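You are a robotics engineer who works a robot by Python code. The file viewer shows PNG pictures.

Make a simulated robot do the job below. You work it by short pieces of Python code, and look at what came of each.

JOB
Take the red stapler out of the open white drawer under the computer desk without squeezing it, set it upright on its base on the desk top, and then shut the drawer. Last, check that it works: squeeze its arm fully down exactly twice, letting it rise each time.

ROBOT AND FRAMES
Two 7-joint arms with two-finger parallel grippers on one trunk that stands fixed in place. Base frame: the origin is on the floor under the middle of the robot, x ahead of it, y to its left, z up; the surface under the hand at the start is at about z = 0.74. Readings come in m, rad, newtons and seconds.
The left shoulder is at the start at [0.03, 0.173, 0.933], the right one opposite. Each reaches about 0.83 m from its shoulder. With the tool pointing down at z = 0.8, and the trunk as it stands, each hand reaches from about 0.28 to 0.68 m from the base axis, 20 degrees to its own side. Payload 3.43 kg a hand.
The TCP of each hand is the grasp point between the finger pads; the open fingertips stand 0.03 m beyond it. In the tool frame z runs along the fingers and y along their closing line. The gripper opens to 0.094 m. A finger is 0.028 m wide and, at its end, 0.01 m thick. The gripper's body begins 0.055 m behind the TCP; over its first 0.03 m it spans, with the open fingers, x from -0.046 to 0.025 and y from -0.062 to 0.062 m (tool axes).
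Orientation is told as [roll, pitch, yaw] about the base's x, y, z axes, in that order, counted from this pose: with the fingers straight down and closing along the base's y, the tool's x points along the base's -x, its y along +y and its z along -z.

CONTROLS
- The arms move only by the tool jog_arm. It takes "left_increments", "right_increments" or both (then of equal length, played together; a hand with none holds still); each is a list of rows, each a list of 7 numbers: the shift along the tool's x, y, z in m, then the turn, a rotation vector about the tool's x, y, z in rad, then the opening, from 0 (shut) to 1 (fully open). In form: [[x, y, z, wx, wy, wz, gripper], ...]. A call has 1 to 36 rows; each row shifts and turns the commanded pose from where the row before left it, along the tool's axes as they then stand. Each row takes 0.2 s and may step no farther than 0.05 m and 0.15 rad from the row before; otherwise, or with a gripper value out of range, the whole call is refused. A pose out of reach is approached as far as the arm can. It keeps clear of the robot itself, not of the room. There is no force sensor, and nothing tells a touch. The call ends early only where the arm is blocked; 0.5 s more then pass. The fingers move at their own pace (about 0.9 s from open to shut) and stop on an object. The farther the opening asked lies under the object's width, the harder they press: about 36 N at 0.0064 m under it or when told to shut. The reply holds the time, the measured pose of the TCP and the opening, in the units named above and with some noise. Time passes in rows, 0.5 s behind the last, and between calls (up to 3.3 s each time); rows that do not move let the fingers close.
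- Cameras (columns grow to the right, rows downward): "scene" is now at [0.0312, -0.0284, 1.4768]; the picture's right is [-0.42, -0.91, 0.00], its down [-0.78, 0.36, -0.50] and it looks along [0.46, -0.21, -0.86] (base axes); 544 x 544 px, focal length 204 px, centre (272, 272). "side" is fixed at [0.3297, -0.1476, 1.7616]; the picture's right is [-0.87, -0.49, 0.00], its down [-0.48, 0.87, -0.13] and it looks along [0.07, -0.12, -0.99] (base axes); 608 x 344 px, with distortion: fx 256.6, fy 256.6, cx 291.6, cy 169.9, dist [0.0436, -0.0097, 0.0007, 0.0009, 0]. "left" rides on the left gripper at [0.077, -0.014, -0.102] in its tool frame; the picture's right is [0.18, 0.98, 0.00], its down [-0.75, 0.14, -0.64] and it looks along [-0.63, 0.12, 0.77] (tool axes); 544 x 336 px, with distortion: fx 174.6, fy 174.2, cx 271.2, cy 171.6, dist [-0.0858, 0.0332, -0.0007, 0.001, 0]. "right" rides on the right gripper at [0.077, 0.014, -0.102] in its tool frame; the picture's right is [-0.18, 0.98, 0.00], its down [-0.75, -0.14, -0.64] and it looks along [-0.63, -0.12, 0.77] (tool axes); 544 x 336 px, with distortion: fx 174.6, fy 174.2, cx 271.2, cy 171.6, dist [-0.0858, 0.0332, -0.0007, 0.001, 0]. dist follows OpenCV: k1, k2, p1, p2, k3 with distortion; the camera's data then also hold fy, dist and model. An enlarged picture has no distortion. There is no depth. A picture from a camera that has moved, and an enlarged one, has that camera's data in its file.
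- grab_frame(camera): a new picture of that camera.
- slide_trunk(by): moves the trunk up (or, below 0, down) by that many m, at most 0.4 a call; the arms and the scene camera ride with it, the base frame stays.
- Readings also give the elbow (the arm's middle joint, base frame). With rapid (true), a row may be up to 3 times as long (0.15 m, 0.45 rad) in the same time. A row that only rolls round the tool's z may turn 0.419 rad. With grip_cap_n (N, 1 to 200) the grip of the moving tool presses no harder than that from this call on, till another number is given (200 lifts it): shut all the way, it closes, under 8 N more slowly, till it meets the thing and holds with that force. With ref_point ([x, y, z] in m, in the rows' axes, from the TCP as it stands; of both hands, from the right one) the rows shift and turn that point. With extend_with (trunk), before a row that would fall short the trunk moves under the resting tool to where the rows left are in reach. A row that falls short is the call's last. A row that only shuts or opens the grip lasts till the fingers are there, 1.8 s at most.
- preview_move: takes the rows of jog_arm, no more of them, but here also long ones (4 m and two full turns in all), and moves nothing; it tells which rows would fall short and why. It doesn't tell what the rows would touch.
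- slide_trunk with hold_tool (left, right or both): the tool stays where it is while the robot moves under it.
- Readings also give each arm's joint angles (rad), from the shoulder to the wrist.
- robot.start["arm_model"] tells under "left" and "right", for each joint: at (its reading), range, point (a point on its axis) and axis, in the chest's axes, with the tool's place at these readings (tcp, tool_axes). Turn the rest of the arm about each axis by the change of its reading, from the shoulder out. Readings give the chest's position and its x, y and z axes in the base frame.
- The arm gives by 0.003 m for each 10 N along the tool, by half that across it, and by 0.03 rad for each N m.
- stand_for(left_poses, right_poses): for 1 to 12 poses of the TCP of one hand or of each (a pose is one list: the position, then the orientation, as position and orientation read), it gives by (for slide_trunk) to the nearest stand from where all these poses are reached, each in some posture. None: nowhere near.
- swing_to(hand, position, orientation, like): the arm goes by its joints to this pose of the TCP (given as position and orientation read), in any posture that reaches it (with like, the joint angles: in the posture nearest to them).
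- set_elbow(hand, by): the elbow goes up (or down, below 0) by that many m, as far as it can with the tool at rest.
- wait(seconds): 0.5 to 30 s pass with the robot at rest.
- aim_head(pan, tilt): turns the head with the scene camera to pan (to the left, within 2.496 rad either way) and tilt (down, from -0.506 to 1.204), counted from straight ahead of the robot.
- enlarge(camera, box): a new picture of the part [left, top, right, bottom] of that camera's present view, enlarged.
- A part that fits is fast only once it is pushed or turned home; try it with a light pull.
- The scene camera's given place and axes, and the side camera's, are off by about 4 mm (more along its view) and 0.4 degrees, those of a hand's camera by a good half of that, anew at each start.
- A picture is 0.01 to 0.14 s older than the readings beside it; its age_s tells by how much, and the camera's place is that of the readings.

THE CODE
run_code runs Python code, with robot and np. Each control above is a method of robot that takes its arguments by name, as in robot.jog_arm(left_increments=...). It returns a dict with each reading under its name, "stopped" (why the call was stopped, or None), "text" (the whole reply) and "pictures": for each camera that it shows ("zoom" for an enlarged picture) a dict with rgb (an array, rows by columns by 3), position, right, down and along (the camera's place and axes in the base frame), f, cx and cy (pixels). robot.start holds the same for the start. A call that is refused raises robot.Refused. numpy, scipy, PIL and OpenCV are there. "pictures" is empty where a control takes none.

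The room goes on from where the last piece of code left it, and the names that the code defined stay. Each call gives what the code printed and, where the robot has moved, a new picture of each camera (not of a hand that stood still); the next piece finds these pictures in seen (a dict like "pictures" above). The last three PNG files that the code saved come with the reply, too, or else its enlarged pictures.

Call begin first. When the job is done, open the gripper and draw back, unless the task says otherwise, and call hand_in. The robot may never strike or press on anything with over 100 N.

Request:
begin()

```text
The code runs in /workdir/runs/start0.
time: 0.0
left_position: [0.5452, 0.1616, 1.0241]
left_orientation: [0.001, -0.001, 0.0]
left_opening: 0.0939
left_joint angles: [-0.255, 0.691, -0.087, 0.838, -0.29, 1.677, 0.164]
left_elbow: [0.2562, 0.201, 1.1632]
right_position: [0.4483, -0.2786, 1.0281]
right_orientation: [0.0, -0.001, -0.001]
right_opening: 0.0939
right_joint angles: [-0.051, 0.265, -0.052, 1.37, -0.337, 1.511, 0.021]
right_elbow: [0.1505, -0.2744, 1.2162]
trunk travel left (down, up): [-0.05, 0.36]
chest position: [-0.0007, 0.0006, 0.9333]
chest axes: [[1.0, 0.0, 0.0], [0.0, 1.0, 0.0], [0.0, 0.0, 1.0]]
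head pan, tilt: [-0.435, 1.044]
at 0 s; pictures: scene, right, left, side
```

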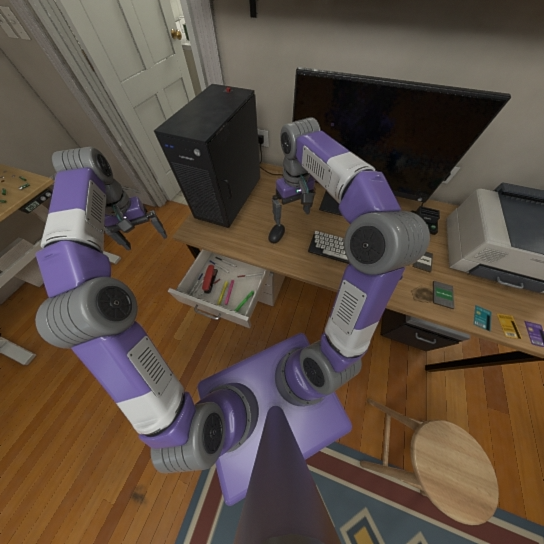

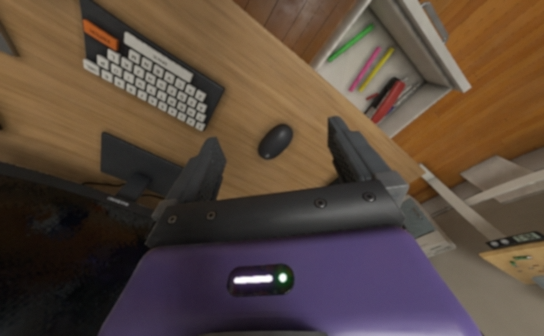

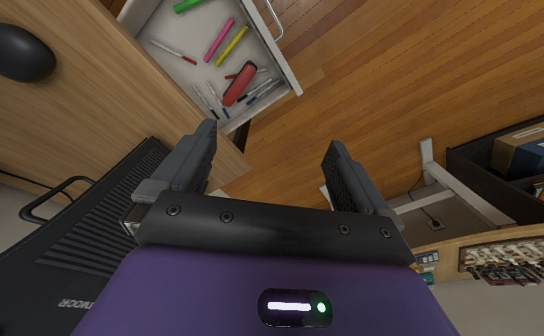

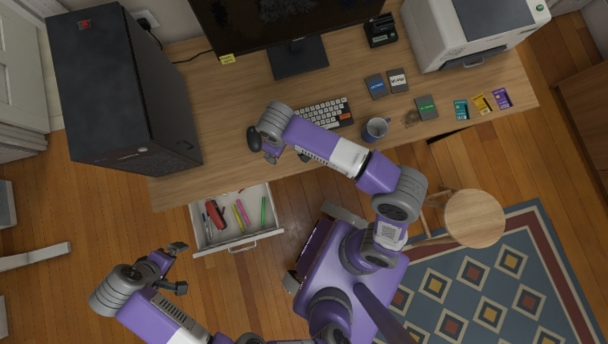

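```python
import json
from PIL import Image
S=robot.start
print({k:v for k,v in S.items() if k not in('pictures','text')})
for c,p in S['pictures'].items():
    print(c,{k:v for k,v in p.items() if k!='rgb'})
a=robot.enlarge(camera='scene',box=[160,230,280,350])
b=robot.enlarge(camera='side',box=[170,160,300,270])
c=robot.enlarge(camera='left',box=[170,20,310,140])
for z in (a,b,c): print({k:v for k,v in z['pictures']['zoom'].items() if k!='rgb'}, z['pictures']['zoom']['rgb'].shape)
```

```text
{'stopped': None, 'time': 0.0, 'left_position': [0.5452, 0.1616, 1.0241], 'left_orientation': [0.001, -0.001, 0.0], 'left_opening': 0.0939, 'left_joint angles': [-0.255, 0.691, -0.087, 0.838, -0.29, 1.677, 0.164], 'left_elbow': [0.2562, 0.201, 1.1632], 'right_position': [0.4483, -0.2786, 1.0281], 'right_orientation': [0.0, -0.001, -0.001], 'right_opening': 0.0939, 'right_joint angles': [-0.051, 0.265, -0.052, 1.37, -0.337, 1.511, 0.021], 'right_elbow': [0.1505, -0.2744, 1.2162], 'trunk travel left (down, up)': [-0.05, 0.36], 'chest position': [-0.0007, 0.0006, 0.9333], 'chest axes': [[1.0, 0.0, 0.0], [0.0, 1.0, 0.0], [0.0, 0.0, 1.0]], 'head pan, tilt': [-0.435, 1.044], 'arm_model': {'left': {'at': [-0.25534, 0.69098, -0.08796, 0.83828, -0.28938, 1.67639, 0.16389], 'range': [[-2.25147, 2.25147], [-1.46608, 2.05949], [-2.56563, 2.56563], [0.03491, 2.56563], [-2.86234, 2.86234], [-2.00713, 2.00713], [-3.00197, 3.00197]], 'point': [[0.03, 0.1192, -0.1485], [0.03, 0.1734, 0.0], [0.0896, 0.1844, 0.0754], [0.256, 0.1985, 0.2313], [0.3475, 0.1937, 0.2752], [0.5461, 0.1608, 0.2965], [0.5461, 0.1608, 0.2265]], 'axis': [[0.0, 0.3429, 0.9394], [0.2525, 0.9089, -0.3318], [-0.6167, -0.1131, -0.7791], [0.186, 0.9407, -0.2838], [-0.9811, 0.1623, -0.1054], [0.1632, 0.9866, 0.0], [0.0001, 0.0, 1.0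]], 'slides': [False, False, False, False, False, False, False], 'tcp': [0.546, 0.1608, 0.0915], 'tool_axes': [[-1.0, 0.0, 0.0001], [0.0, 1.0, 0.0], [-0.0001, 0.0, -1.0]]}, 'right': {'at': [-0.05009, 0.26477, -0.05219, 1.37008, -0.33702, 1.51058, 0.02094], 'range': [[-2.25147, 2.25147], [-1.46608, 2.05949], [-2.56563, 2.56563], [0.03491, 2.56563], [-2.86234, 2.86234], [-2.00713, 2.00713], [-3.00197, 3.00197]], 'point': [[0.03, -0.1192, -0.1485], [0.03, -0.1734, 0.0], [0.0553, -0.2043, 0.0881], [0.1485, -0.2731, 0.285], [0.2458, -0.2828, 0.3127], [0.4478, -0.2786, 0.3006], [0.4478, -0.2786, 0.2306]], 'axis': [[0.0, 0.3429, -0.9394], [-0.0501, 0.9382, 0.3425], [0.2613, -0.3186, 0.9112], [0.0002, 0.944, 0.3301], [0.998, 0.0208, -0.0601], [-0.0209, 0.9998, -0.0001], [0.0001, -0.0001, -1.0]], 'slides': [False, False, False, False, False, False, False], 'tcp': [0.4478, -0.2786, 0.0956], 'tool_axes': [[-1.0, 0.0, -0.0001], [0.0, 1.0, -0.0001], [0.0001, -0.0001, -1.0]]}}}
scene {'position': array([ 0.0312, -0.0284,  1.4768]), 'right': array([-0.4208, -0.9072,  0.    ]), 'down': array([-0.7844,  0.3638, -0.5024]), 'along': array([ 0.4557, -0.2114, -0.8647]), 'f': 204.3, 'cx': 272.0, 'cy': 272.0, 'age_s': 0.016}
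right {'position': array([ 0.3698, -0.2648,  1.1296]), 'right': array([ 0.1841,  0.9829, -0.0014]), 'down': array([ 0.7542, -0.1403,  0.6416]), 'along': array([ 0.6304, -0.1192, -0.7671]), 'f': 174.6, 'cx': 271.2, 'cy': 171.6, 'fy': 174.2, 'dist': array([-0.0858,  0.0332, -0.0007,  0.001 ,  0.    ]), 'model': 'radial', 'age_s': 0.021}
left {'position': array([0.4709, 0.146 , 1.1267]), 'right': array([-1.835e-01,  9.830e-01, -4.000e-04]), 'down': array([0.7536, 0.141 , 0.642 ]), 'along': array([ 0.6312,  0.1175, -0.7667]), 'f': 174.6, 'cx': 271.2, 'cy': 171.6, 'fy': 174.2, 'dist': array([-0.0858,  0.0332, -0.0007,  0.001 ,  0.    ]), 'model': 'radial', 'age_s': 0.018}
side {'position': array([ 0.3297, -0.1476,  1.7616]), 'right': array([-0.8733, -0.4873,  0.    ]), 'down': array([-0.4828,  0.8653, -0.1349]), 'along': array([ 0.0657, -0.1178, -0.9909]), 'f': 256.6, 'cx': 291.6, 'cy': 169.9, 'fy': 256.6, 'dist': array([ 0.0436, -0.0097,  0.0007,  0.0009,  0.    ]), 'model': 'radial', 'age_s': 0.08}
{'position': array([ 0.0312, -0.0284,  1.4768]), 'right': array([-0.4208, -0.9072,  0.    ]), 'down': array([-0.7844,  0.3638, -0.5024]), 'along': array([ 0.4557, -0.2114, -0.8647]), 'f': 926.0, 'cx': 507.7, 'cy': 190.4, 'age_s': 0.016} (544, 544, 3)
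{'position': array([ 0.3297, -0.1476,  1.7616]), 'right': array([-0.8733, -0.4873,  0.    ]), 'down': array([-0.4828,  0.8653, -0.1349]), 'along': array([ 0.0657, -0.1178, -0.9909]), 'f': 811.0, 'cx': 481.3, 'cy': 31.3, 'age_s': 0.08} (346, 608, 3)
{'position': array([0.4709, 0.146 , 1.1267]), 'right': array([-1.835e-01,  9.830e-01, -4.000e-04]), 'down': array([0.7536, 0.141 , 0.642 ]), 'along': array([ 0.6312,  0.1175, -0.7667]), 'f': 451.0, 'cx': 358.1, 'cy': 415.0, 'age_s': 0.018} (333, 544, 3)
at 0 s; pictures: 002_zoom.png, 003_zoom.png, 004_zoom.png
```

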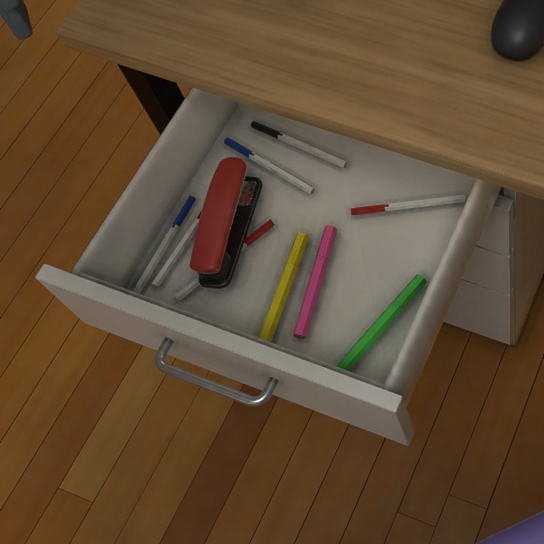

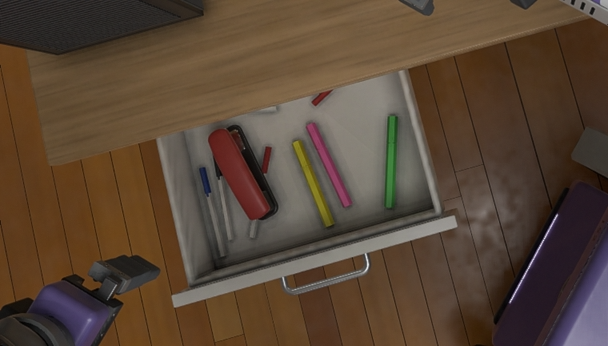

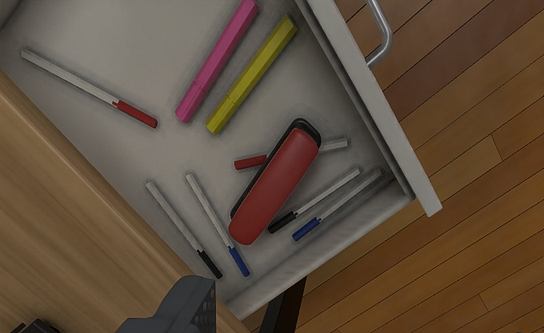

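```python
import cv2
from scipy.spatial.transform import Rotation as Rot
np.set_printoptions(precision=4,suppress=True)
def ray(p,uv):
    u,v=uv
    if 'dist' in p and p['dist'] is not None:
        K=np.array([[p['f'],0,p['cx']],[0,p.get('fy',p['f']),p['cy']],[0,0,1]])
        x,y=cv2.undistortPointsIter(np.array([[[u,v]]],float),K,np.array(p['dist']),None,None,(3,100,1e-9))[0,0]
    else:
        x=(u-p['cx'])/p['f'];y=(v-p['cy'])/p['f']
    d=x*np.array(p['right'])+y*np.array(p['down'])+np.array(p['along'])
    return np.array(p['position']),d/np.linalg.norm(d)
def proj(p,X):
    X=np.atleast_2d(X)-np.array(p['position'])
    c=np.stack([X@p['right'],X@p['down'],X@p['along']],1)
    K=np.array([[p['f'],0,p['cx']],[0,p.get('fy',p['f']),p['cy']],[0,0,1]])
    d=np.array(p['dist'],float) if 'dist' in p else np.zeros(5)
    return cv2.projectPoints(c,np.zeros(3),np.zeros(3),K,d)[0][:,0]
def tri(*obs):
    A=np.zeros((3,3));b=np.zeros(3);R=[]
    for p,uv in obs:
        o,d=ray(p,uv);M=np.eye(3)-np.outer(d,d);A+=M;b+=M@o;R.append((o,M))
    X=np.linalg.solve(A,b)
    return X,np.array([np.linalg.norm(M@(X-o)) for o,M in R])
def onz(p,uv,z):
    o,d=ray(p,uv);return o+d*(z-o[2])/d[2]
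def Z(cam,box): return robot.enlarge(camera=cam,box=box)['pictures']['zoom']
za,zb,zc=[z['pictures']['zoom'] for z in (a,b,c)]
print('desk corner',tri((za,(58,33)),(zb,(49,163))))
print('drawer front top left',tri((za,(37,276)),(zb,(173,303)),(zc,(441,207))))
print('drawer front top right',tri((za,(396,411)),(zb,(456,224))))
print('stapler front top',tri((za,(233,160)),(zb,(216,132)),(zc,(238,242))))
print('stapler rear top',tri((za,(205,270)),(zb,(260,216)),(zc,(308,131))))
print('pink far',tri((za,(331,227)),(zb,(311,124)),(zc,(181,119))))
print('yellow far',tri((za,(302,234)),(zb,(297,141)),(zc,(211,131))))
print('red cap',tri((za,(272,223)),(zb,(268,148)),(zc,(235,165))))
print('red pen end',tri((za,(178,298)),(zb,(252,237)),(zc,(347,142))))
print('handle l',tri((za,(159,365)),(zb,(289,291)),(zc,(389,44))))
print('handle r',tri((za,(258,403)),(zb,(365,271))))
s1=Z('scene',[190,255,230,300]); s2=Z('side',[195,190,245,240]); s3=Z('left',[205,50,275,115])
```

```text
desk corner (array([0.7875, 0.1346, 0.7355]), array([0.0038, 0.0038]))
drawer front top left (array([0.5905, 0.2468, 0.6214]), array([0.0091, 0.0015, 0.0099]))
drawer front top right (array([ 0.3046, -0.038 ,  0.6385]), array([0.0037, 0.0037]))
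stapler front top (array([0.6852, 0.0289, 0.5582]), array([0.008 , 0.0073, 0.0078]))
stapler rear top (array([0.5589, 0.0994, 0.5599]), array([0.0107, 0.0028, 0.008 ]))
pink far (array([ 0.5764, -0.0464,  0.5134]), array([0.009 , 0.0065, 0.0063]))
yellow far (array([ 0.582 , -0.0131,  0.5132]), array([0.0086, 0.0064, 0.0065]))
red cap (array([0.6133, 0.0156, 0.5125]), array([0.009 , 0.0055, 0.0054]))
red pen end (array([0.5655, 0.1423, 0.5123]), array([0.0104, 0.0045, 0.008 ]))
handle l (array([0.4697, 0.1684, 0.5685]), array([0.009 , 0.0038, 0.0073]))
handle r (array([0.383 , 0.0821, 0.5949]), array([0.0056, 0.0056]))
at 0 s; pictures: 005_zoom.png, 006_zoom.png, 007_zoom.png
```

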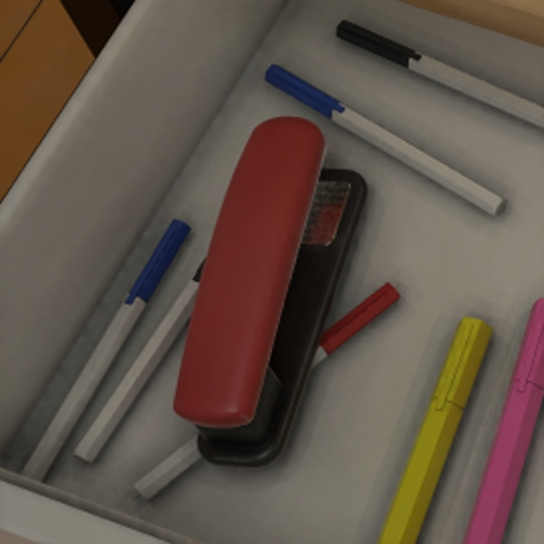

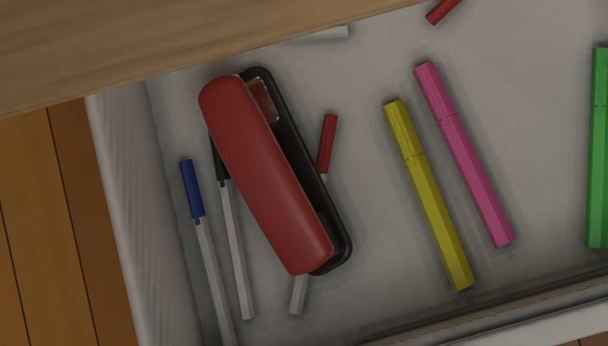

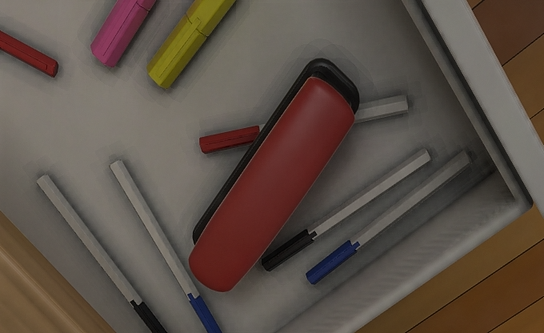

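```python
P=S['pictures']
sd=P['side'];sc=P['scene']
for n,uv in dict(corner=(152,212),edge_mid=(300,174),edge_r=(540,107),tower_fr=(203,165),tower_br=(183,75),mouse=(253,140),kb_l=(297,110),mon=(275,80),free=(225,150),free2=(235,110),free3=(215,180)).items():
    print(n,onz(sd,uv,0.737))
for n,uv in dict(corner=(173,237),tower_fr=(229,227),tower_fl=(193,217),tower_br=(260,178),mouse=(276,233),kb_l=(309,252)).items():
    print('sc',n,onz(sc,uv,0.737))
print(robot.stand_for(left_poses=[[0.60,0.075,0.545,0,0,-0.5]]))
print(robot.stand_for(left_poses=[[0.60,0.075,0.545,0,-0.15,-0.5]]))
print(robot.stand_for(left_poses=[[0.60,0.075,0.545,0,0,-0.5],[0.6,-0.15,0.78,0,0,-0.78]]))
```

```text
corner [0.7923 0.1401 0.737 ]
edge_mid [ 0.36   -0.2713  0.737 ]
edge_r [-0.3507 -0.9807  0.737 ]
tower_fr [ 0.7187 -0.1131  0.737 ]
tower_br [ 0.9914 -0.3983  0.737 ]
mouse [ 0.5957 -0.3003  0.737 ]
kb_l [ 0.5004 -0.4996  0.737 ]
mon [ 0.645 -0.569  0.737]
free [ 0.6737 -0.2088  0.737 ]
free2 [ 0.7248 -0.374   0.737 ]
free3 [ 0.6451 -0.0847  0.737 ]
sc corner [0.7856 0.1292 0.737 ]
sc tower_fr [ 0.7347 -0.1271  0.737 ]
sc tower_fl [0.8726 0.0137 0.737 ]
sc tower_br [ 1.0136 -0.4085  0.737 ]
sc mouse [ 0.6059 -0.3157  0.737 ]
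sc kb_l [ 0.4451 -0.4015  0.737 ]
{'stopped': None, 'text': 'by: None', 'by': None, 'pictures': {}}
{'stopped': None, 'text': 'by: 0.0', 'by': 0.0, 'pictures': {}}
{'stopped': None, 'text': 'by: None', 'by': None, 'pictures': {}}
at 0 s; pictures: scene, side
```

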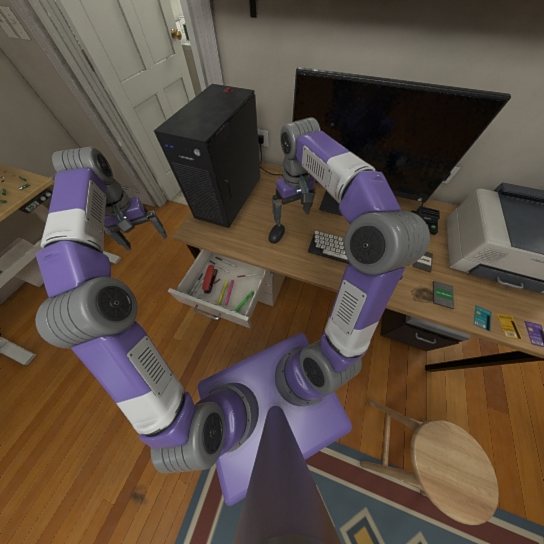

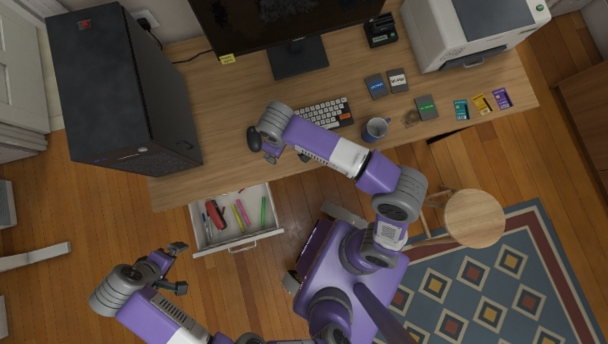

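```python
R0=np.diag([-1.,1,-1])
def Rm(o): return Rot.from_euler('xyz',o).as_matrix()@R0
def Om(R): return Rot.from_matrix(R@R0.T).as_euler('xyz')
def lean(yaw,pitch,roll=0): return Rm([roll,pitch,yaw])
cmd={h:[np.array(S[h+'_position']),Rm([0,0,0]),1.0] for h in('left','right')}
last=S
def mkrows(h,wps,step=0.03,rstep=0.1):
    p,R,g=cmd[h];rows=[]
    for (p1,R1,g1) in wps:
        p1=np.array(p if p1 is None else p1,float);R1=R if R1 is None else R1;g1=g if g1 is None else g1
        rv=Rot.from_matrix(R.T@R1).as_rotvec()
        n=max(1,int(np.ceil(max(np.linalg.norm(p1-p)/step,np.linalg.norm(rv)/rstep)-1e-9)))
        dp=(p1-p)/n
        for i in range(n):
            rows.append([*map(float,R.T@dp),*map(float,rv/n),float(g1)])
            R=R@Rot.from_rotvec(rv/n).as_matrix()
        p,R,g=p1,R1,g1
    return rows,[p,R,g]
def show(r,h):
    e=np.array(r[h+'_position'])-cmd[h][0]
    print('t',r['time'],'stop',r['stopped'],h,'pos',r[h+'_position'],'ori',r[h+'_orientation'],'open',r[h+'_opening'],'err',e,'q',r[h+'_joint angles'],'elb',r[h+'_elbow'],'chest',r.get('chest position'))
def go(h,wps,step=0.03,rstep=0.1,**kw):
    global last
    rows,end=mkrows(h,wps,step,rstep)
    assert len(rows)<=36,len(rows)
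    r=robot.jog_arm(**{h+'_increments':rows},**kw);last=r
    cmd[h]=end;show(r,h)
    if r['stopped']:
        print(r['text']);cmd[h]=[np.array(r[h+'_position']),Rm(r[h+'_orientation']),end[2]]
    return r
def prev(h,wps,step=0.05,rstep=0.15):
    rows,end=mkrows(h,wps,step,rstep)
    r=robot.preview_move(**{h+'_increments':rows});print(len(rows),r['text']);return r
for pit in (0,-0.05,-0.1,-0.15,-0.2,-0.3):
    print(pit,[robot.stand_for(left_poses=[[x,y,0.545,0,pit,-0.5]])['by'] for x,y in((0.58,0.087),(0.60,0.075),(0.62,0.065))])
for pit in (0,-0.15,-0.3):
  for h in ('left','right'):
    print(h,pit,[robot.stand_for(**{h+'_poses':[[x,y,0.78,0,pit,-0.6]]})['by'] for x,y in((0.58,-0.12),(0.55,-0.18),(0.62,-0.18),(0.66,-0.2))])
```

```text
0 [0.0, None, None]
-0.05 [0.0, None, None]
-0.1 [0.0, 0.0, None]
-0.15 [0.0, 0.0, None]
-0.2 [0.0, 0.0, 0.0]
-0.3 [0.0, 0.0, 0.0]
left 0 [None, None, None, None]
right 0 [0.0, 0.0, 0.0, None]
left -0.15 [None, None, None, None]
right -0.15 [0.0, 0.0, 0.0, None]
left -0.3 [0.0, 0.0, None, None]
right -0.3 [0.0, 0.0, 0.0, 0.0]
at 0 s; pictures: scene, side
```

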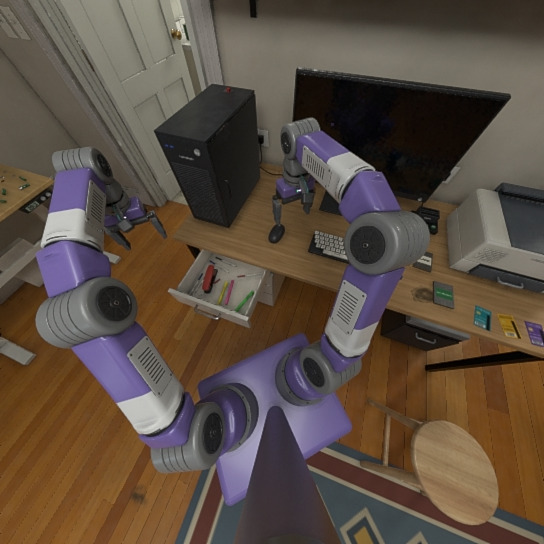

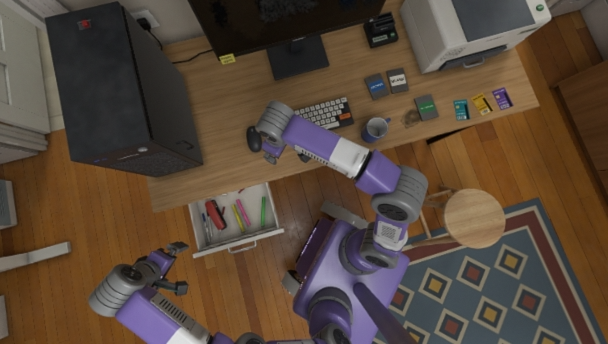

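```python
r=go('left',[([0.56,0.10,0.84],lean(-0.5,-0.2),1.0)])
v1=Z('left',[190,30,350,150]); f1=r['pictures']['left']
```

```text
t 1.9 stop None left pos [0.5632, 0.0984, 0.8427] ori [0.004, -0.197, -0.504] open 0.0939 err [ 0.0032 -0.0016  0.0027] q [-0.175, 0.714, 0.009, 1.447, -0.374, 0.888, -0.131] elb [0.2619, 0.2136, 1.1555] chest [-0.0007, 0.0006, 0.9333]
Traceback (most recent call last):
  File "code5", line 3, in <module>
    v1=Z('left',[190,30,350,150]); f1=r['pictures']['left']
                                      ~~~~~~~~~~~~~^^^^^^^^
KeyError: 'left'
at 2 s; pictures: scene, left, side, 056_zoom.png
```

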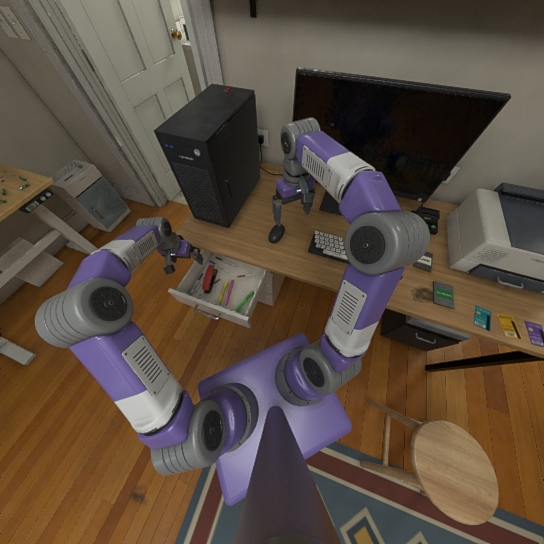

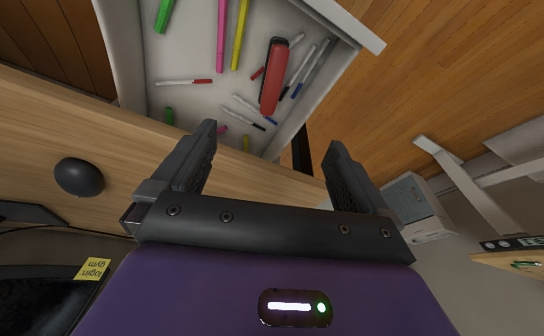

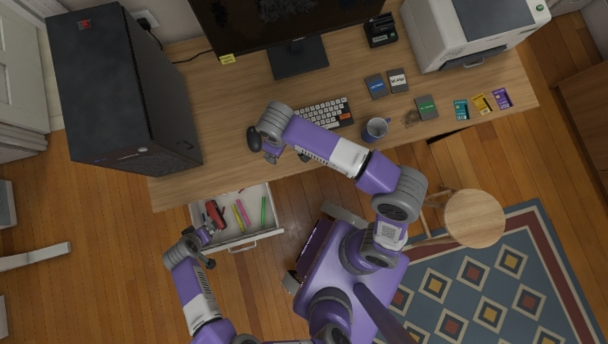

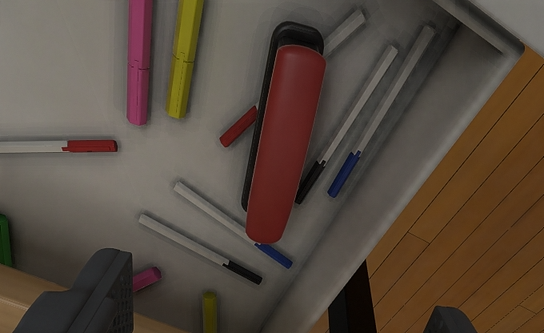

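```python
f1=seen['left']
r=go('left',[([0.52,0.03,0.76],lean(-0.5,-0.1),1.0)])
robot.wait(seconds=0.5)
f2=robot.grab_frame(camera='left')['pictures']['left']
print(proj(f2,[[0.685,0.029,0.558],[0.559,0.099,0.56]]))
v2=Z('left',[250,30,400,170])
h1=Z('scene',[150,220,250,320])
```

```text
t 3.1 stop None left pos [0.5203, 0.0298, 0.7625] ori [0.005, -0.099, -0.498] open 0.0939 err [ 0.0003 -0.0002  0.0025] q [-0.318, 0.859, -0.047, 1.559, -0.414, 0.77, 0.079] elb [0.2822, 0.1612, 1.1341] chest [-0.0007, 0.0008, 0.9333]
[[295.9431 152.7728]
 [321.2149  87.0974]]
at 4 s; pictures: scene, left, side, 061_zoom.png, 062_zoom.png
```

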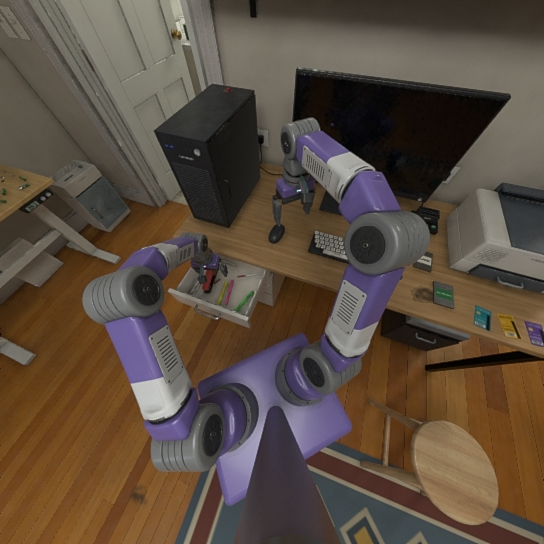

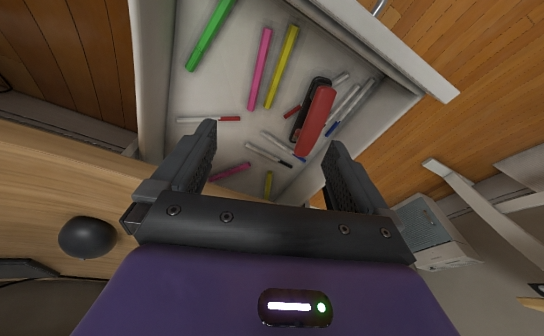

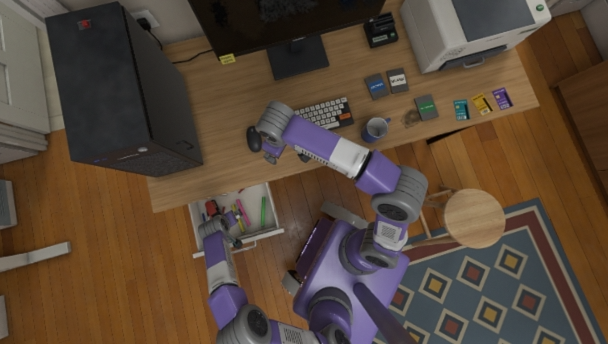

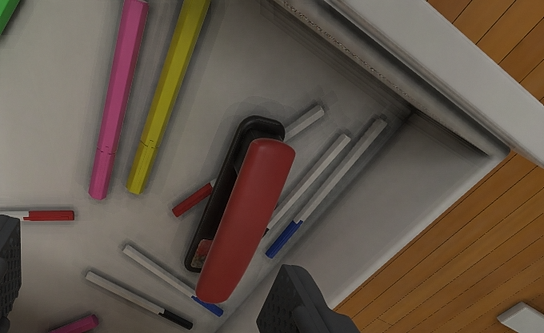

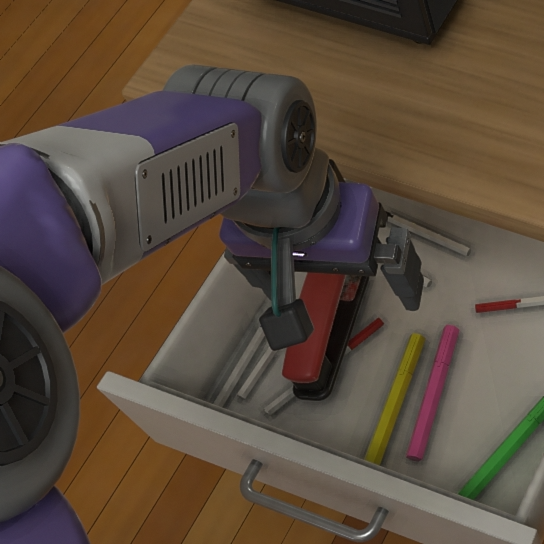

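```python
r=go('left',[([0.60,0.17,0.75],lean(-0.5,-0.25),1.0)])
robot.wait(seconds=0.5)
f3=robot.grab_frame(camera='left')['pictures']['left']
uv=proj(f3,[[0.685,0.029,0.558],[0.559,0.099,0.56]]);print(uv)
m=uv.mean(0)
v3=Z('left',[int(m[0]-80),max(0,int(m[1]-70)),int(m[0]+80),int(m[1]+70)])
```

```text
t 5.2 stop None left pos [0.5994, 0.17, 0.7521] ori [0.001, -0.245, -0.503] open 0.0939 err [-0.0006  0.      0.0021] q [0.044, 0.874, 0.035, 1.36, -0.379, 0.716, -0.302] elb [0.2993, 0.2439, 1.0978] chest [-0.0008, 0.0005, 0.9333]
[[221.9417 125.3889]
 [218.6303  45.3763]]
at 6 s; pictures: scene, left, side, 067_zoom.png
```

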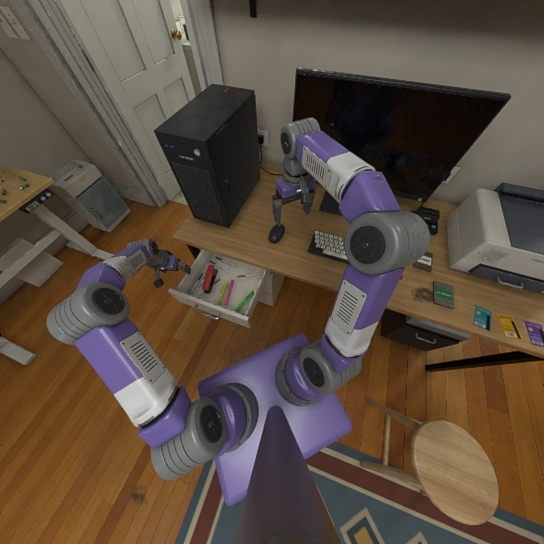

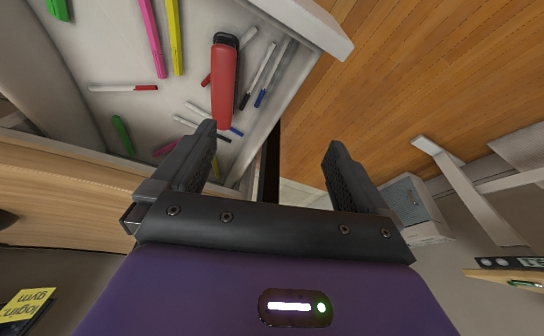

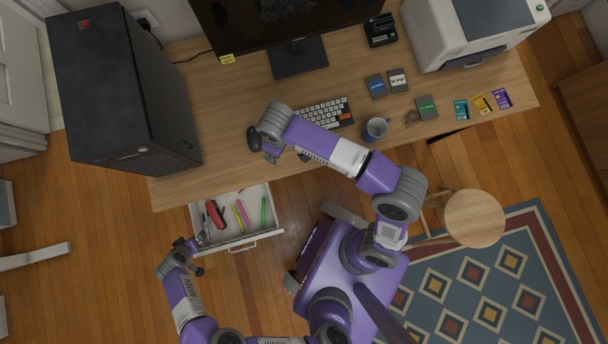

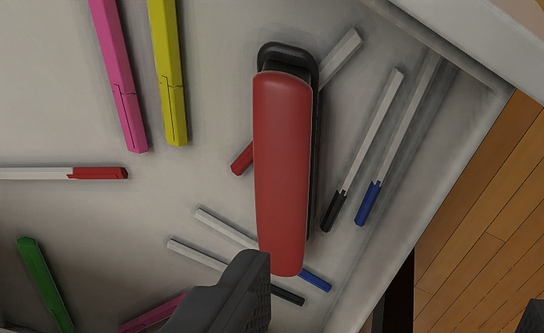

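```python
pts={
'redcap tip':((224,143),(175,213),(235,170)),
'redpen end':((362,14),(322,109),(357,33)),
'black cap tip':((299,202),None,(325,229)),
'black pen end':((393,47),(346,135),(399,70)),
'blue cap tip':((331,195),(269,255),(359,223)),
'blue2 cap':((291,265),(221,313),(330,289)),
'blue2 end':((176,186),(124,247),(196,211)),
'pink':((137,123),(97,197),(139,151)),
'yellow':((176,116),(135,192),(177,144)),
'arm rear mid':((301,46),(272,140),(282,72)),
'arm nose':((264,243),(208,302),(285,276)),
'base rear mid':((298,23),(264,117),(286,43)),
'drawer corner in':((525,47),(512,149),(517,88)),
}
for k,v in pts.items():
    print(k,*tri(*[(p,uv) for p,uv in zip((v1,v2,v3),v) if uv]))
print('front corner',tri((f1,(386,44)),(f2,(460,92)),(f3,(354,46))))
def big(p,box,s,name):
    im=Image.fromarray(p['rgb']).crop(box);im=im.resize((im.width*s,im.height*s),Image.BICUBIC)
    a=np.array(im).astype(float);a=np.clip(255*(a/255)**0.6,0,255).astype(np.uint8)
    Image.fromarray(a).save(name)
big(v1,(200,0,400,280),3,'a1.png');big(v2,(150,90,350,330),3,'a2.png');big(v3,(200,20,400,300),3,'a3.png')
```

```text
redcap tip [0.6111 0.0243 0.5287] [0.0006 0.0004 0.0003]
redpen end [0.5624 0.1495 0.5298] [0.0006 0.0003 0.0003]
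black cap tip [0.6801 0.0695 0.529 ] [0.0005 0.0005]
black pen end [0.5885 0.1677 0.527 ] [0.0008 0.0006 0.0003]
blue cap tip [0.6836 0.1001 0.5269] [0.0012 0.0011 0.0004]
blue2 cap [0.7453 0.0422 0.5278] [0.0002 0.0008 0.0006]
blue2 end [ 0.632  -0.0326  0.5272] [0.0012 0.0008 0.0006]
pink [ 0.5752 -0.0365  0.5308] [0.0005 0.0006 0.0005]
yellow [ 0.5796 -0.0029  0.5331] [0.0004 0.0004 0.0002]
arm rear mid [0.5593 0.1069 0.5628] [0.0006 0.0004 0.0004]
arm nose [0.6853 0.0355 0.5731] [0.0003 0.0006 0.0008]
base rear mid [0.5525 0.1071 0.5356] [0.001  0.0005 0.0005]
drawer corner in [0.5867 0.2297 0.6146] [0.0009 0.0015 0.002 ]
front corner (array([0.5855, 0.2552, 0.6338]), array([0.0007, 0.0004, 0.0005]))
at 6 s; pictures: a1.png, a2.png, a3.png
```

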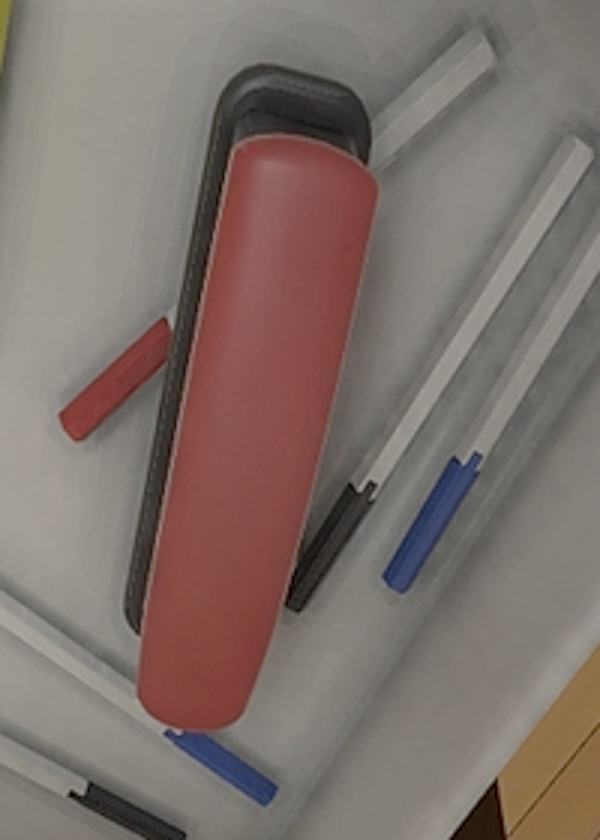

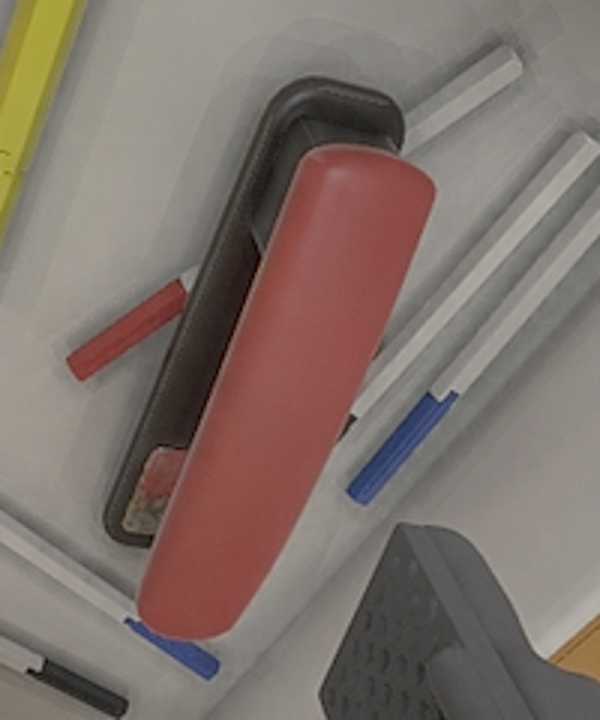

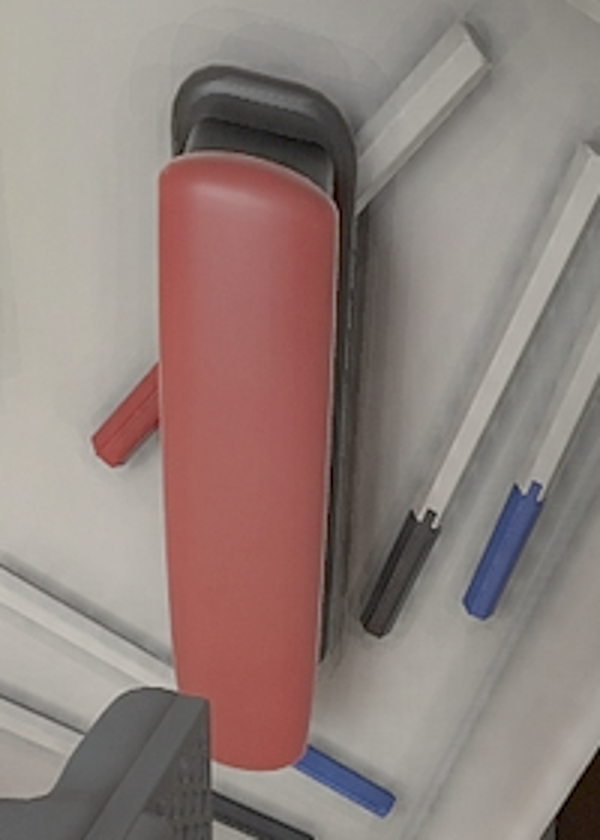

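```python
O=np.array([0.5593,0.1069,0]);hd=-0.515
A=np.array([np.cos(hd),np.sin(hd),0]);L=np.array([-np.sin(hd),np.cos(hd),0])
N=np.array([0.689,-0.7244,0]);T=np.array([0.7244,0.689,0])
def al(X): return np.array([(X-O)@A,(X-O)@L,X[2]])
def nt(X): return np.array([X@N,X@T,X[2]])
def redmask(p):
    a=p['rgb'].astype(float);m=(a[...,0]>1.55*a[...,1])&(a[...,0]>1.55*a[...,2])&(a[...,0]>45)&(a[...,2]<1.25*a[...,1])
    m=cv2.morphologyEx(m.astype(np.uint8),cv2.MORPH_OPEN,np.ones((5,5),np.uint8))
    n,lab,st,_=cv2.connectedComponentsWithStats(m);k=1+np.argmax(st[1:,4]);return (lab==k).astype(np.uint8)
for nm,p in (('v1',v1),('v2',v2),('v3',v3)):
    m=redmask(p);c=max(cv2.findContours(m,cv2.RETR_EXTERNAL,cv2.CHAIN_APPROX_NONE)[0],key=len)[:,0]
    print(nm,'cam',al(np.array(p['position'])))
    for z in (0.56,0.57):
        Q=np.array([al(onz(p,uv,z)) for uv in c.astype(float)])
        print(z,[ (a0,round(Q[abs(Q[:,0]-a0)<0.003,1].min(),4),round(Q[abs(Q[:,0]-a0)<0.003,1].max(),4)) for a0 in (0.015,0.04,0.065,0.09,0.12)])
print('base right v1',[al(onz(v1,uv,0.536)) for uv in((272,35),(257,120),(242,203))])
print('base right v2',[al(onz(v2,uv,0.536)) for uv in((239,125),(212,190),(185,260))])
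print('base left v3',[al(onz(v3,uv,0.533)) for uv in((319,75),(315,160),(310,232))])
print('wall top v3',[nt(onz(v3,uv,0.615)) for uv in((517,88),(420,235),(345,333))])
print('wall top v2',[nt(onz(v2,uv,0.615)) for uv in((512,149),(420,225),(338,303))])
print('desk edge f1',[nt(onz(f1,uv,0.737)) for uv in((0,68),(100,100),(270,168),(320,183))])
Rg=lean(hd,-0.26,-0.05)
pg=O+A*0.062+np.array([0,0,0.567])
print(pg,Rg)
prev('left',[(pg+[-0.035,0.02,0.16],Rg,0.75),(pg-A*0.01+[0,0,0.06],Rg,0.75),(pg,Rg,0.75)])
for pit in(-0.3,-0.35):
  for n_,t_ in((0.52,0.31),(0.53,0.31),(0.54,0.31),(0.55,0.31)):
    X=N*n_+T*t_;print(pit,n_,X,robot.stand_for(left_poses=[[X[0],X[1],0.78,0,pit,-0.6]])['by'])
```

```text
v1 cam [-0.0878 -0.0223  0.9283]
0.56 [(0.015, np.float64(-0.0157), np.float64(0.0187)), (0.04, np.float64(-0.0169), np.float64(0.0192)), (0.065, np.float64(-0.0178), np.float64(0.0195)), (0.09, np.float64(-0.0182), np.float64(0.0188)), (0.12, np.float64(-0.019), np.float64(0.0178))]
0.57 [(0.015, np.float64(-0.0162), np.float64(0.0176)), (0.04, np.float64(-0.0171), np.float64(0.0182)), (0.065, np.float64(-0.0179), np.float64(0.0183)), (0.09, np.float64(-0.0185), np.float64(0.0176)), (0.12, np.float64(-0.019), np.float64(0.0163))]
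v2 cam [-0.0816 -0.1027  0.8554]
0.56 [(0.015, np.float64(-0.0128), np.float64(0.0225)), (0.04, np.float64(-0.0128), np.float64(0.0246)), (0.065, np.float64(-0.0134), np.float64(0.0256)), (0.09, np.float64(-0.0229), np.float64(0.0256)), (0.12, np.float64(-0.0132), np.float64(0.0241))]
0.57 [(0.015, np.float64(-0.0158), np.float64(0.0185)), (0.04, np.float64(-0.0159), np.float64(0.021)), (0.065, np.float64(-0.0158), np.float64(0.0217)), (0.09, np.float64(-0.0266), np.float64(0.0212)), (0.12, np.float64(-0.0163), np.float64(0.0192))]
v3 cam [-0.0941  0.0599  0.8333]
0.56 [(0.015, np.float64(-0.0185), np.float64(0.0169)), (0.04, np.float64(-0.0208), np.float64(0.0162)), (0.065, np.float64(-0.0382), np.float64(0.0159)), (0.09, np.float64(-0.0238), np.float64(0.0148)), (0.12, np.float64(-0.0245), np.float64(0.0136))]
0.57 [(0.015, np.float64(-0.016), np.float64(0.018)), (0.04, np.float64(-0.0221), np.float64(0.0179)), (0.065, np.float64(-0.0342), np.float64(0.017)), (0.09, np.float64(-0.0207), np.float64(0.0165)), (0.12, np.float64(-0.0213), np.float64(0.0153))]
base right v1 [array([ 0.0044, -0.0204,  0.536 ]), array([ 0.0605, -0.022 ,  0.536 ]), array([ 0.1321, -0.0243,  0.536 ])]
base right v2 [array([ 0.0027, -0.0188,  0.536 ]), array([ 0.055 , -0.0224,  0.536 ]), array([ 0.1274, -0.0255,  0.536 ])]
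base left v3 [array([0.0067, 0.0173, 0.533 ]), array([0.0617, 0.0165, 0.533 ]), array([0.1262, 0.0141, 0.533 ])]
wall top v3 [array([0.2392, 0.5847, 0.615 ]), array([0.33  , 0.5863, 0.615 ]), array([0.4431, 0.5806, 0.615 ])]
wall top v2 [array([0.2365, 0.5822, 0.615 ]), array([0.2933, 0.5806, 0.615 ]), array([0.3687, 0.5868, 0.615 ])]
desk edge f1 [array([0.4335, 0.2099, 0.737 ]), array([0.4246, 0.286 , 0.737 ]), array([0.4344, 0.5307, 0.737 ]), array([0.4258, 0.6322, 0.737 ])]
[0.6133 0.0764 0.567 ] [[-0.841   0.5031  0.1988]
 [ 0.476   0.8629 -0.17  ]
 [-0.2571 -0.0483 -0.9652]]
7 every row is in reach
-0.3 0.52 [ 0.5828 -0.1631  0.    ] 0.0
-0.3 0.53 [ 0.5897 -0.1703  0.    ] None
-0.3 0.54 [ 0.5966 -0.1776  0.    ] None
-0.3 0.55 [ 0.6035 -0.1848  0.    ] None
-0.35 0.52 [ 0.5828 -0.1631  0.    ] 0.0
-0.35 0.53 [ 0.5897 -0.1703  0.    ] 0.0
-0.35 0.54 [ 0.5966 -0.1776  0.    ] None
-0.35 0.55 [ 0.6035 -0.1848  0.    ] None
at 6 s; pictures: scene, side
```

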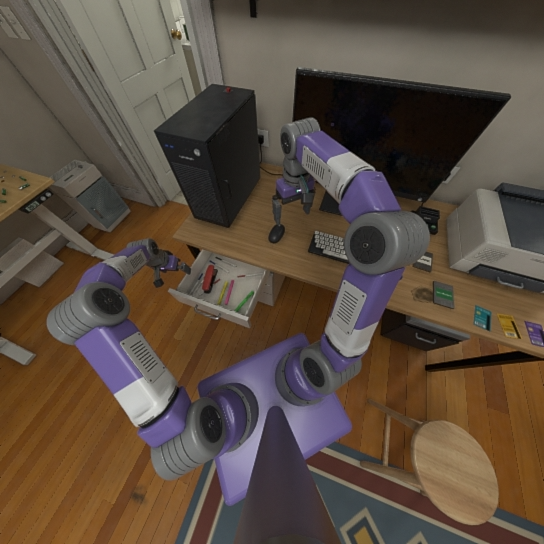

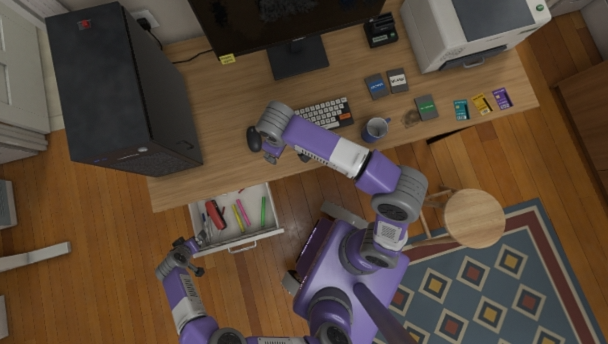

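```python
Rx=lambda a:Rot.from_rotvec([a,0,0]).as_matrix()
Ry=lambda a:Rot.from_rotvec([0,a,0]).as_matrix()
Rz=lambda a:Rot.from_rotvec([0,0,a]).as_matrix()
UP=np.array([0,0,1.])
hd2=-0.53
Rg=Rz(hd2)@Ry(0.06)@Rx(-0.07)@Ry(-0.34)@R0
pg=O+A*0.060+L*0.0015+UP*0.572
print(pg,Om(Rg),'cam',nt(pg+Rg@[0.077,-0.014,-0.102]),'tip',al(pg+Rg@[0,0,0.03]))
r=go('left',[(pg-A*0.02+UP*0.17,Rg,0.72),(pg-A*0.005+UP*0.065,Rg,0.72)],step=0.02)
r=robot.wait(seconds=0.5);show(r,'left')
v4=Z('left',[170,40,370,220])
h1=Z('scene',[160,230,260,330])
```

```text
[0.6123 0.0787 0.572 ] [-0.0727 -0.2792 -0.5057] cam [0.2692 0.4608 0.6496] tip [ 0.0683 -0.0006  0.5432]
t 8.2 stop None left pos [0.6063, 0.081, 0.6389] ori [-0.071, -0.281, -0.508] open 0.0681 err [-0.0016 -0.0001  0.0019] q [-0.005, 1.182, 0.04, 1.241, -0.367, 0.541, -0.239] elb [0.3414, 0.2004, 1.0207] chest [-0.0007, 0.0006, 0.9333]
t 8.7 stop None left pos [0.6059, 0.081, 0.6391] ori [-0.071, -0.281, -0.508] open 0.0681 err [-0.002  -0.0001  0.0021] q [-0.005, 1.18, 0.04, 1.243, -0.367, 0.539, -0.239] elb [0.3446, 0.2019, 1.0209] chest [-0.0007, 0.0006, 0.9333]
at 9 s; pictures: scene, left, side, 081_zoom.png, 082_zoom.png
```

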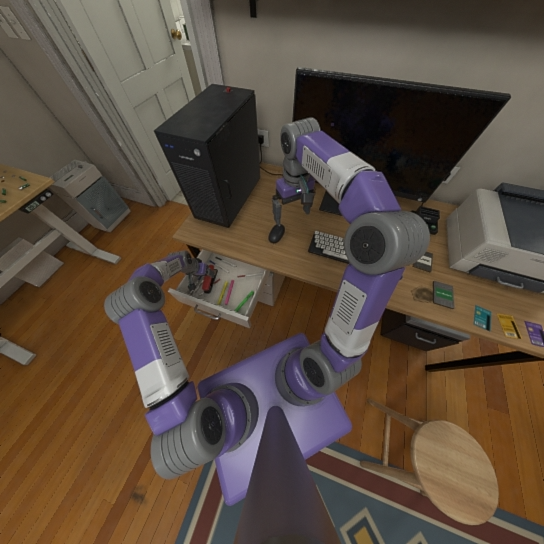

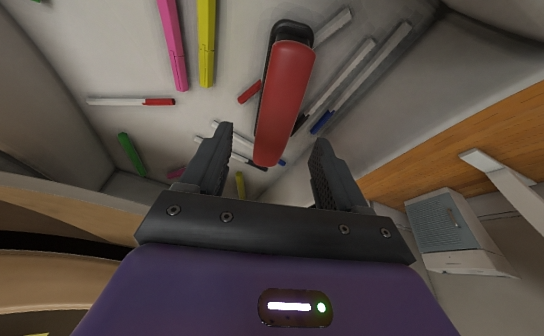

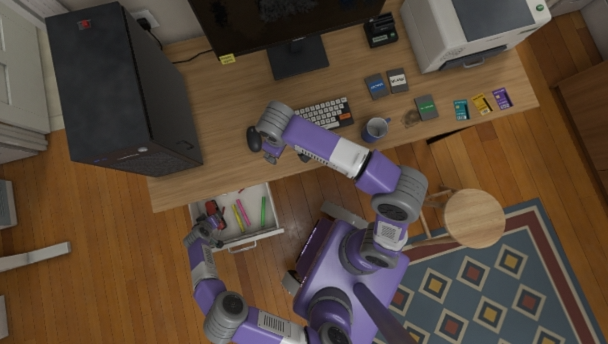

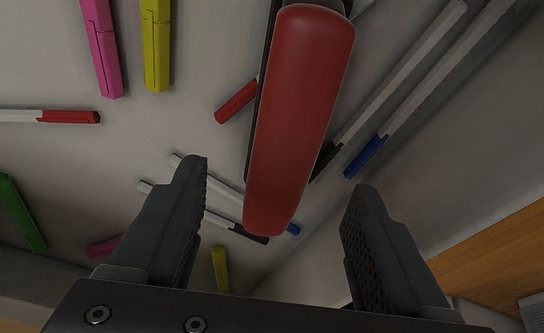

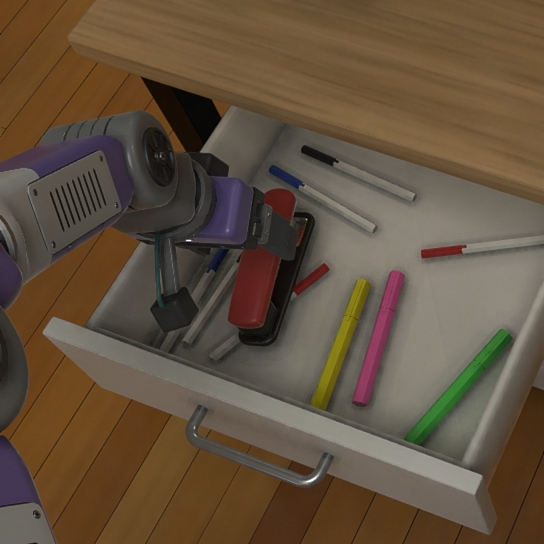

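```python
f4=seen['left']
new={'redcap tip':(218,119),'blue cap tip':(347,175),'pink':(114,97),'yellow':(157,91),'arm rear mid':(317,5),'arm nose':(264,236)}
for k,uv in new.items():
    X,e=tri(*[(p,u) for p,u in zip((v1,v2,v3,v4),(*pts[k],uv)) if u]);print(k,al(X),e)
# finger tip check
for y in(-0.034,0.034):
    Rn=Rm(last['left_orientation']);print(proj(v4,np.array(last['left_position'])+Rn@[0.01,y,0.03]))
r=go('left',[(pg+UP*0.025,Rg,0.72)],step=0.012)
r=robot.wait(seconds=0.5);show(r,'left')
v5=Z('left',[170,0,370,200])
h1=Z('scene',[170,245,240,315])
```

```text
redcap tip [ 0.0856 -0.0465  0.5289] [0.0007 0.0004 0.0003 0.0005]
blue cap tip [0.1116 0.0554 0.5267] [0.0012 0.001  0.0003 0.0003]
pink [ 0.0845 -0.1169  0.5309] [0.0006 0.0007 0.0004 0.0003]
yellow [ 0.0718 -0.0855  0.5332] [0.0004 0.0004 0.0002 0.0001]
arm rear mid [-0.0003  0.0001  0.5626] [0.0008 0.0006 0.0002 0.0011]
arm nose [ 0.1431 -0.0001  0.576 ] [0.0004 0.0016 0.0006 0.0015]
[[204.4026 163.0365]]
[[346.5952 187.5366]]
t 9.9 stop None left pos [0.6133, 0.0765, 0.599] ori [-0.072, -0.281, -0.508] open 0.0681 err [ 0.001  -0.0022  0.002 ] q [0.012, 1.292, 0.038, 1.147, -0.368, 0.522, -0.255] elb [0.3475, 0.1979, 0.9856] chest [-0.0007, 0.0006, 0.9333]
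t 10.4 stop None left pos [0.6134, 0.0764, 0.599] ori [-0.071, -0.282, -0.508] open 0.0681 err [ 0.0011 -0.0023  0.002 ] q [0.012, 1.292, 0.038, 1.147, -0.368, 0.52, -0.255] elb [0.3475, 0.1979, 0.9856] chest [-0.0007, 0.0006, 0.9333]
at 10 s; pictures: scene, left, side, 086_zoom.png, 087_zoom.png
```

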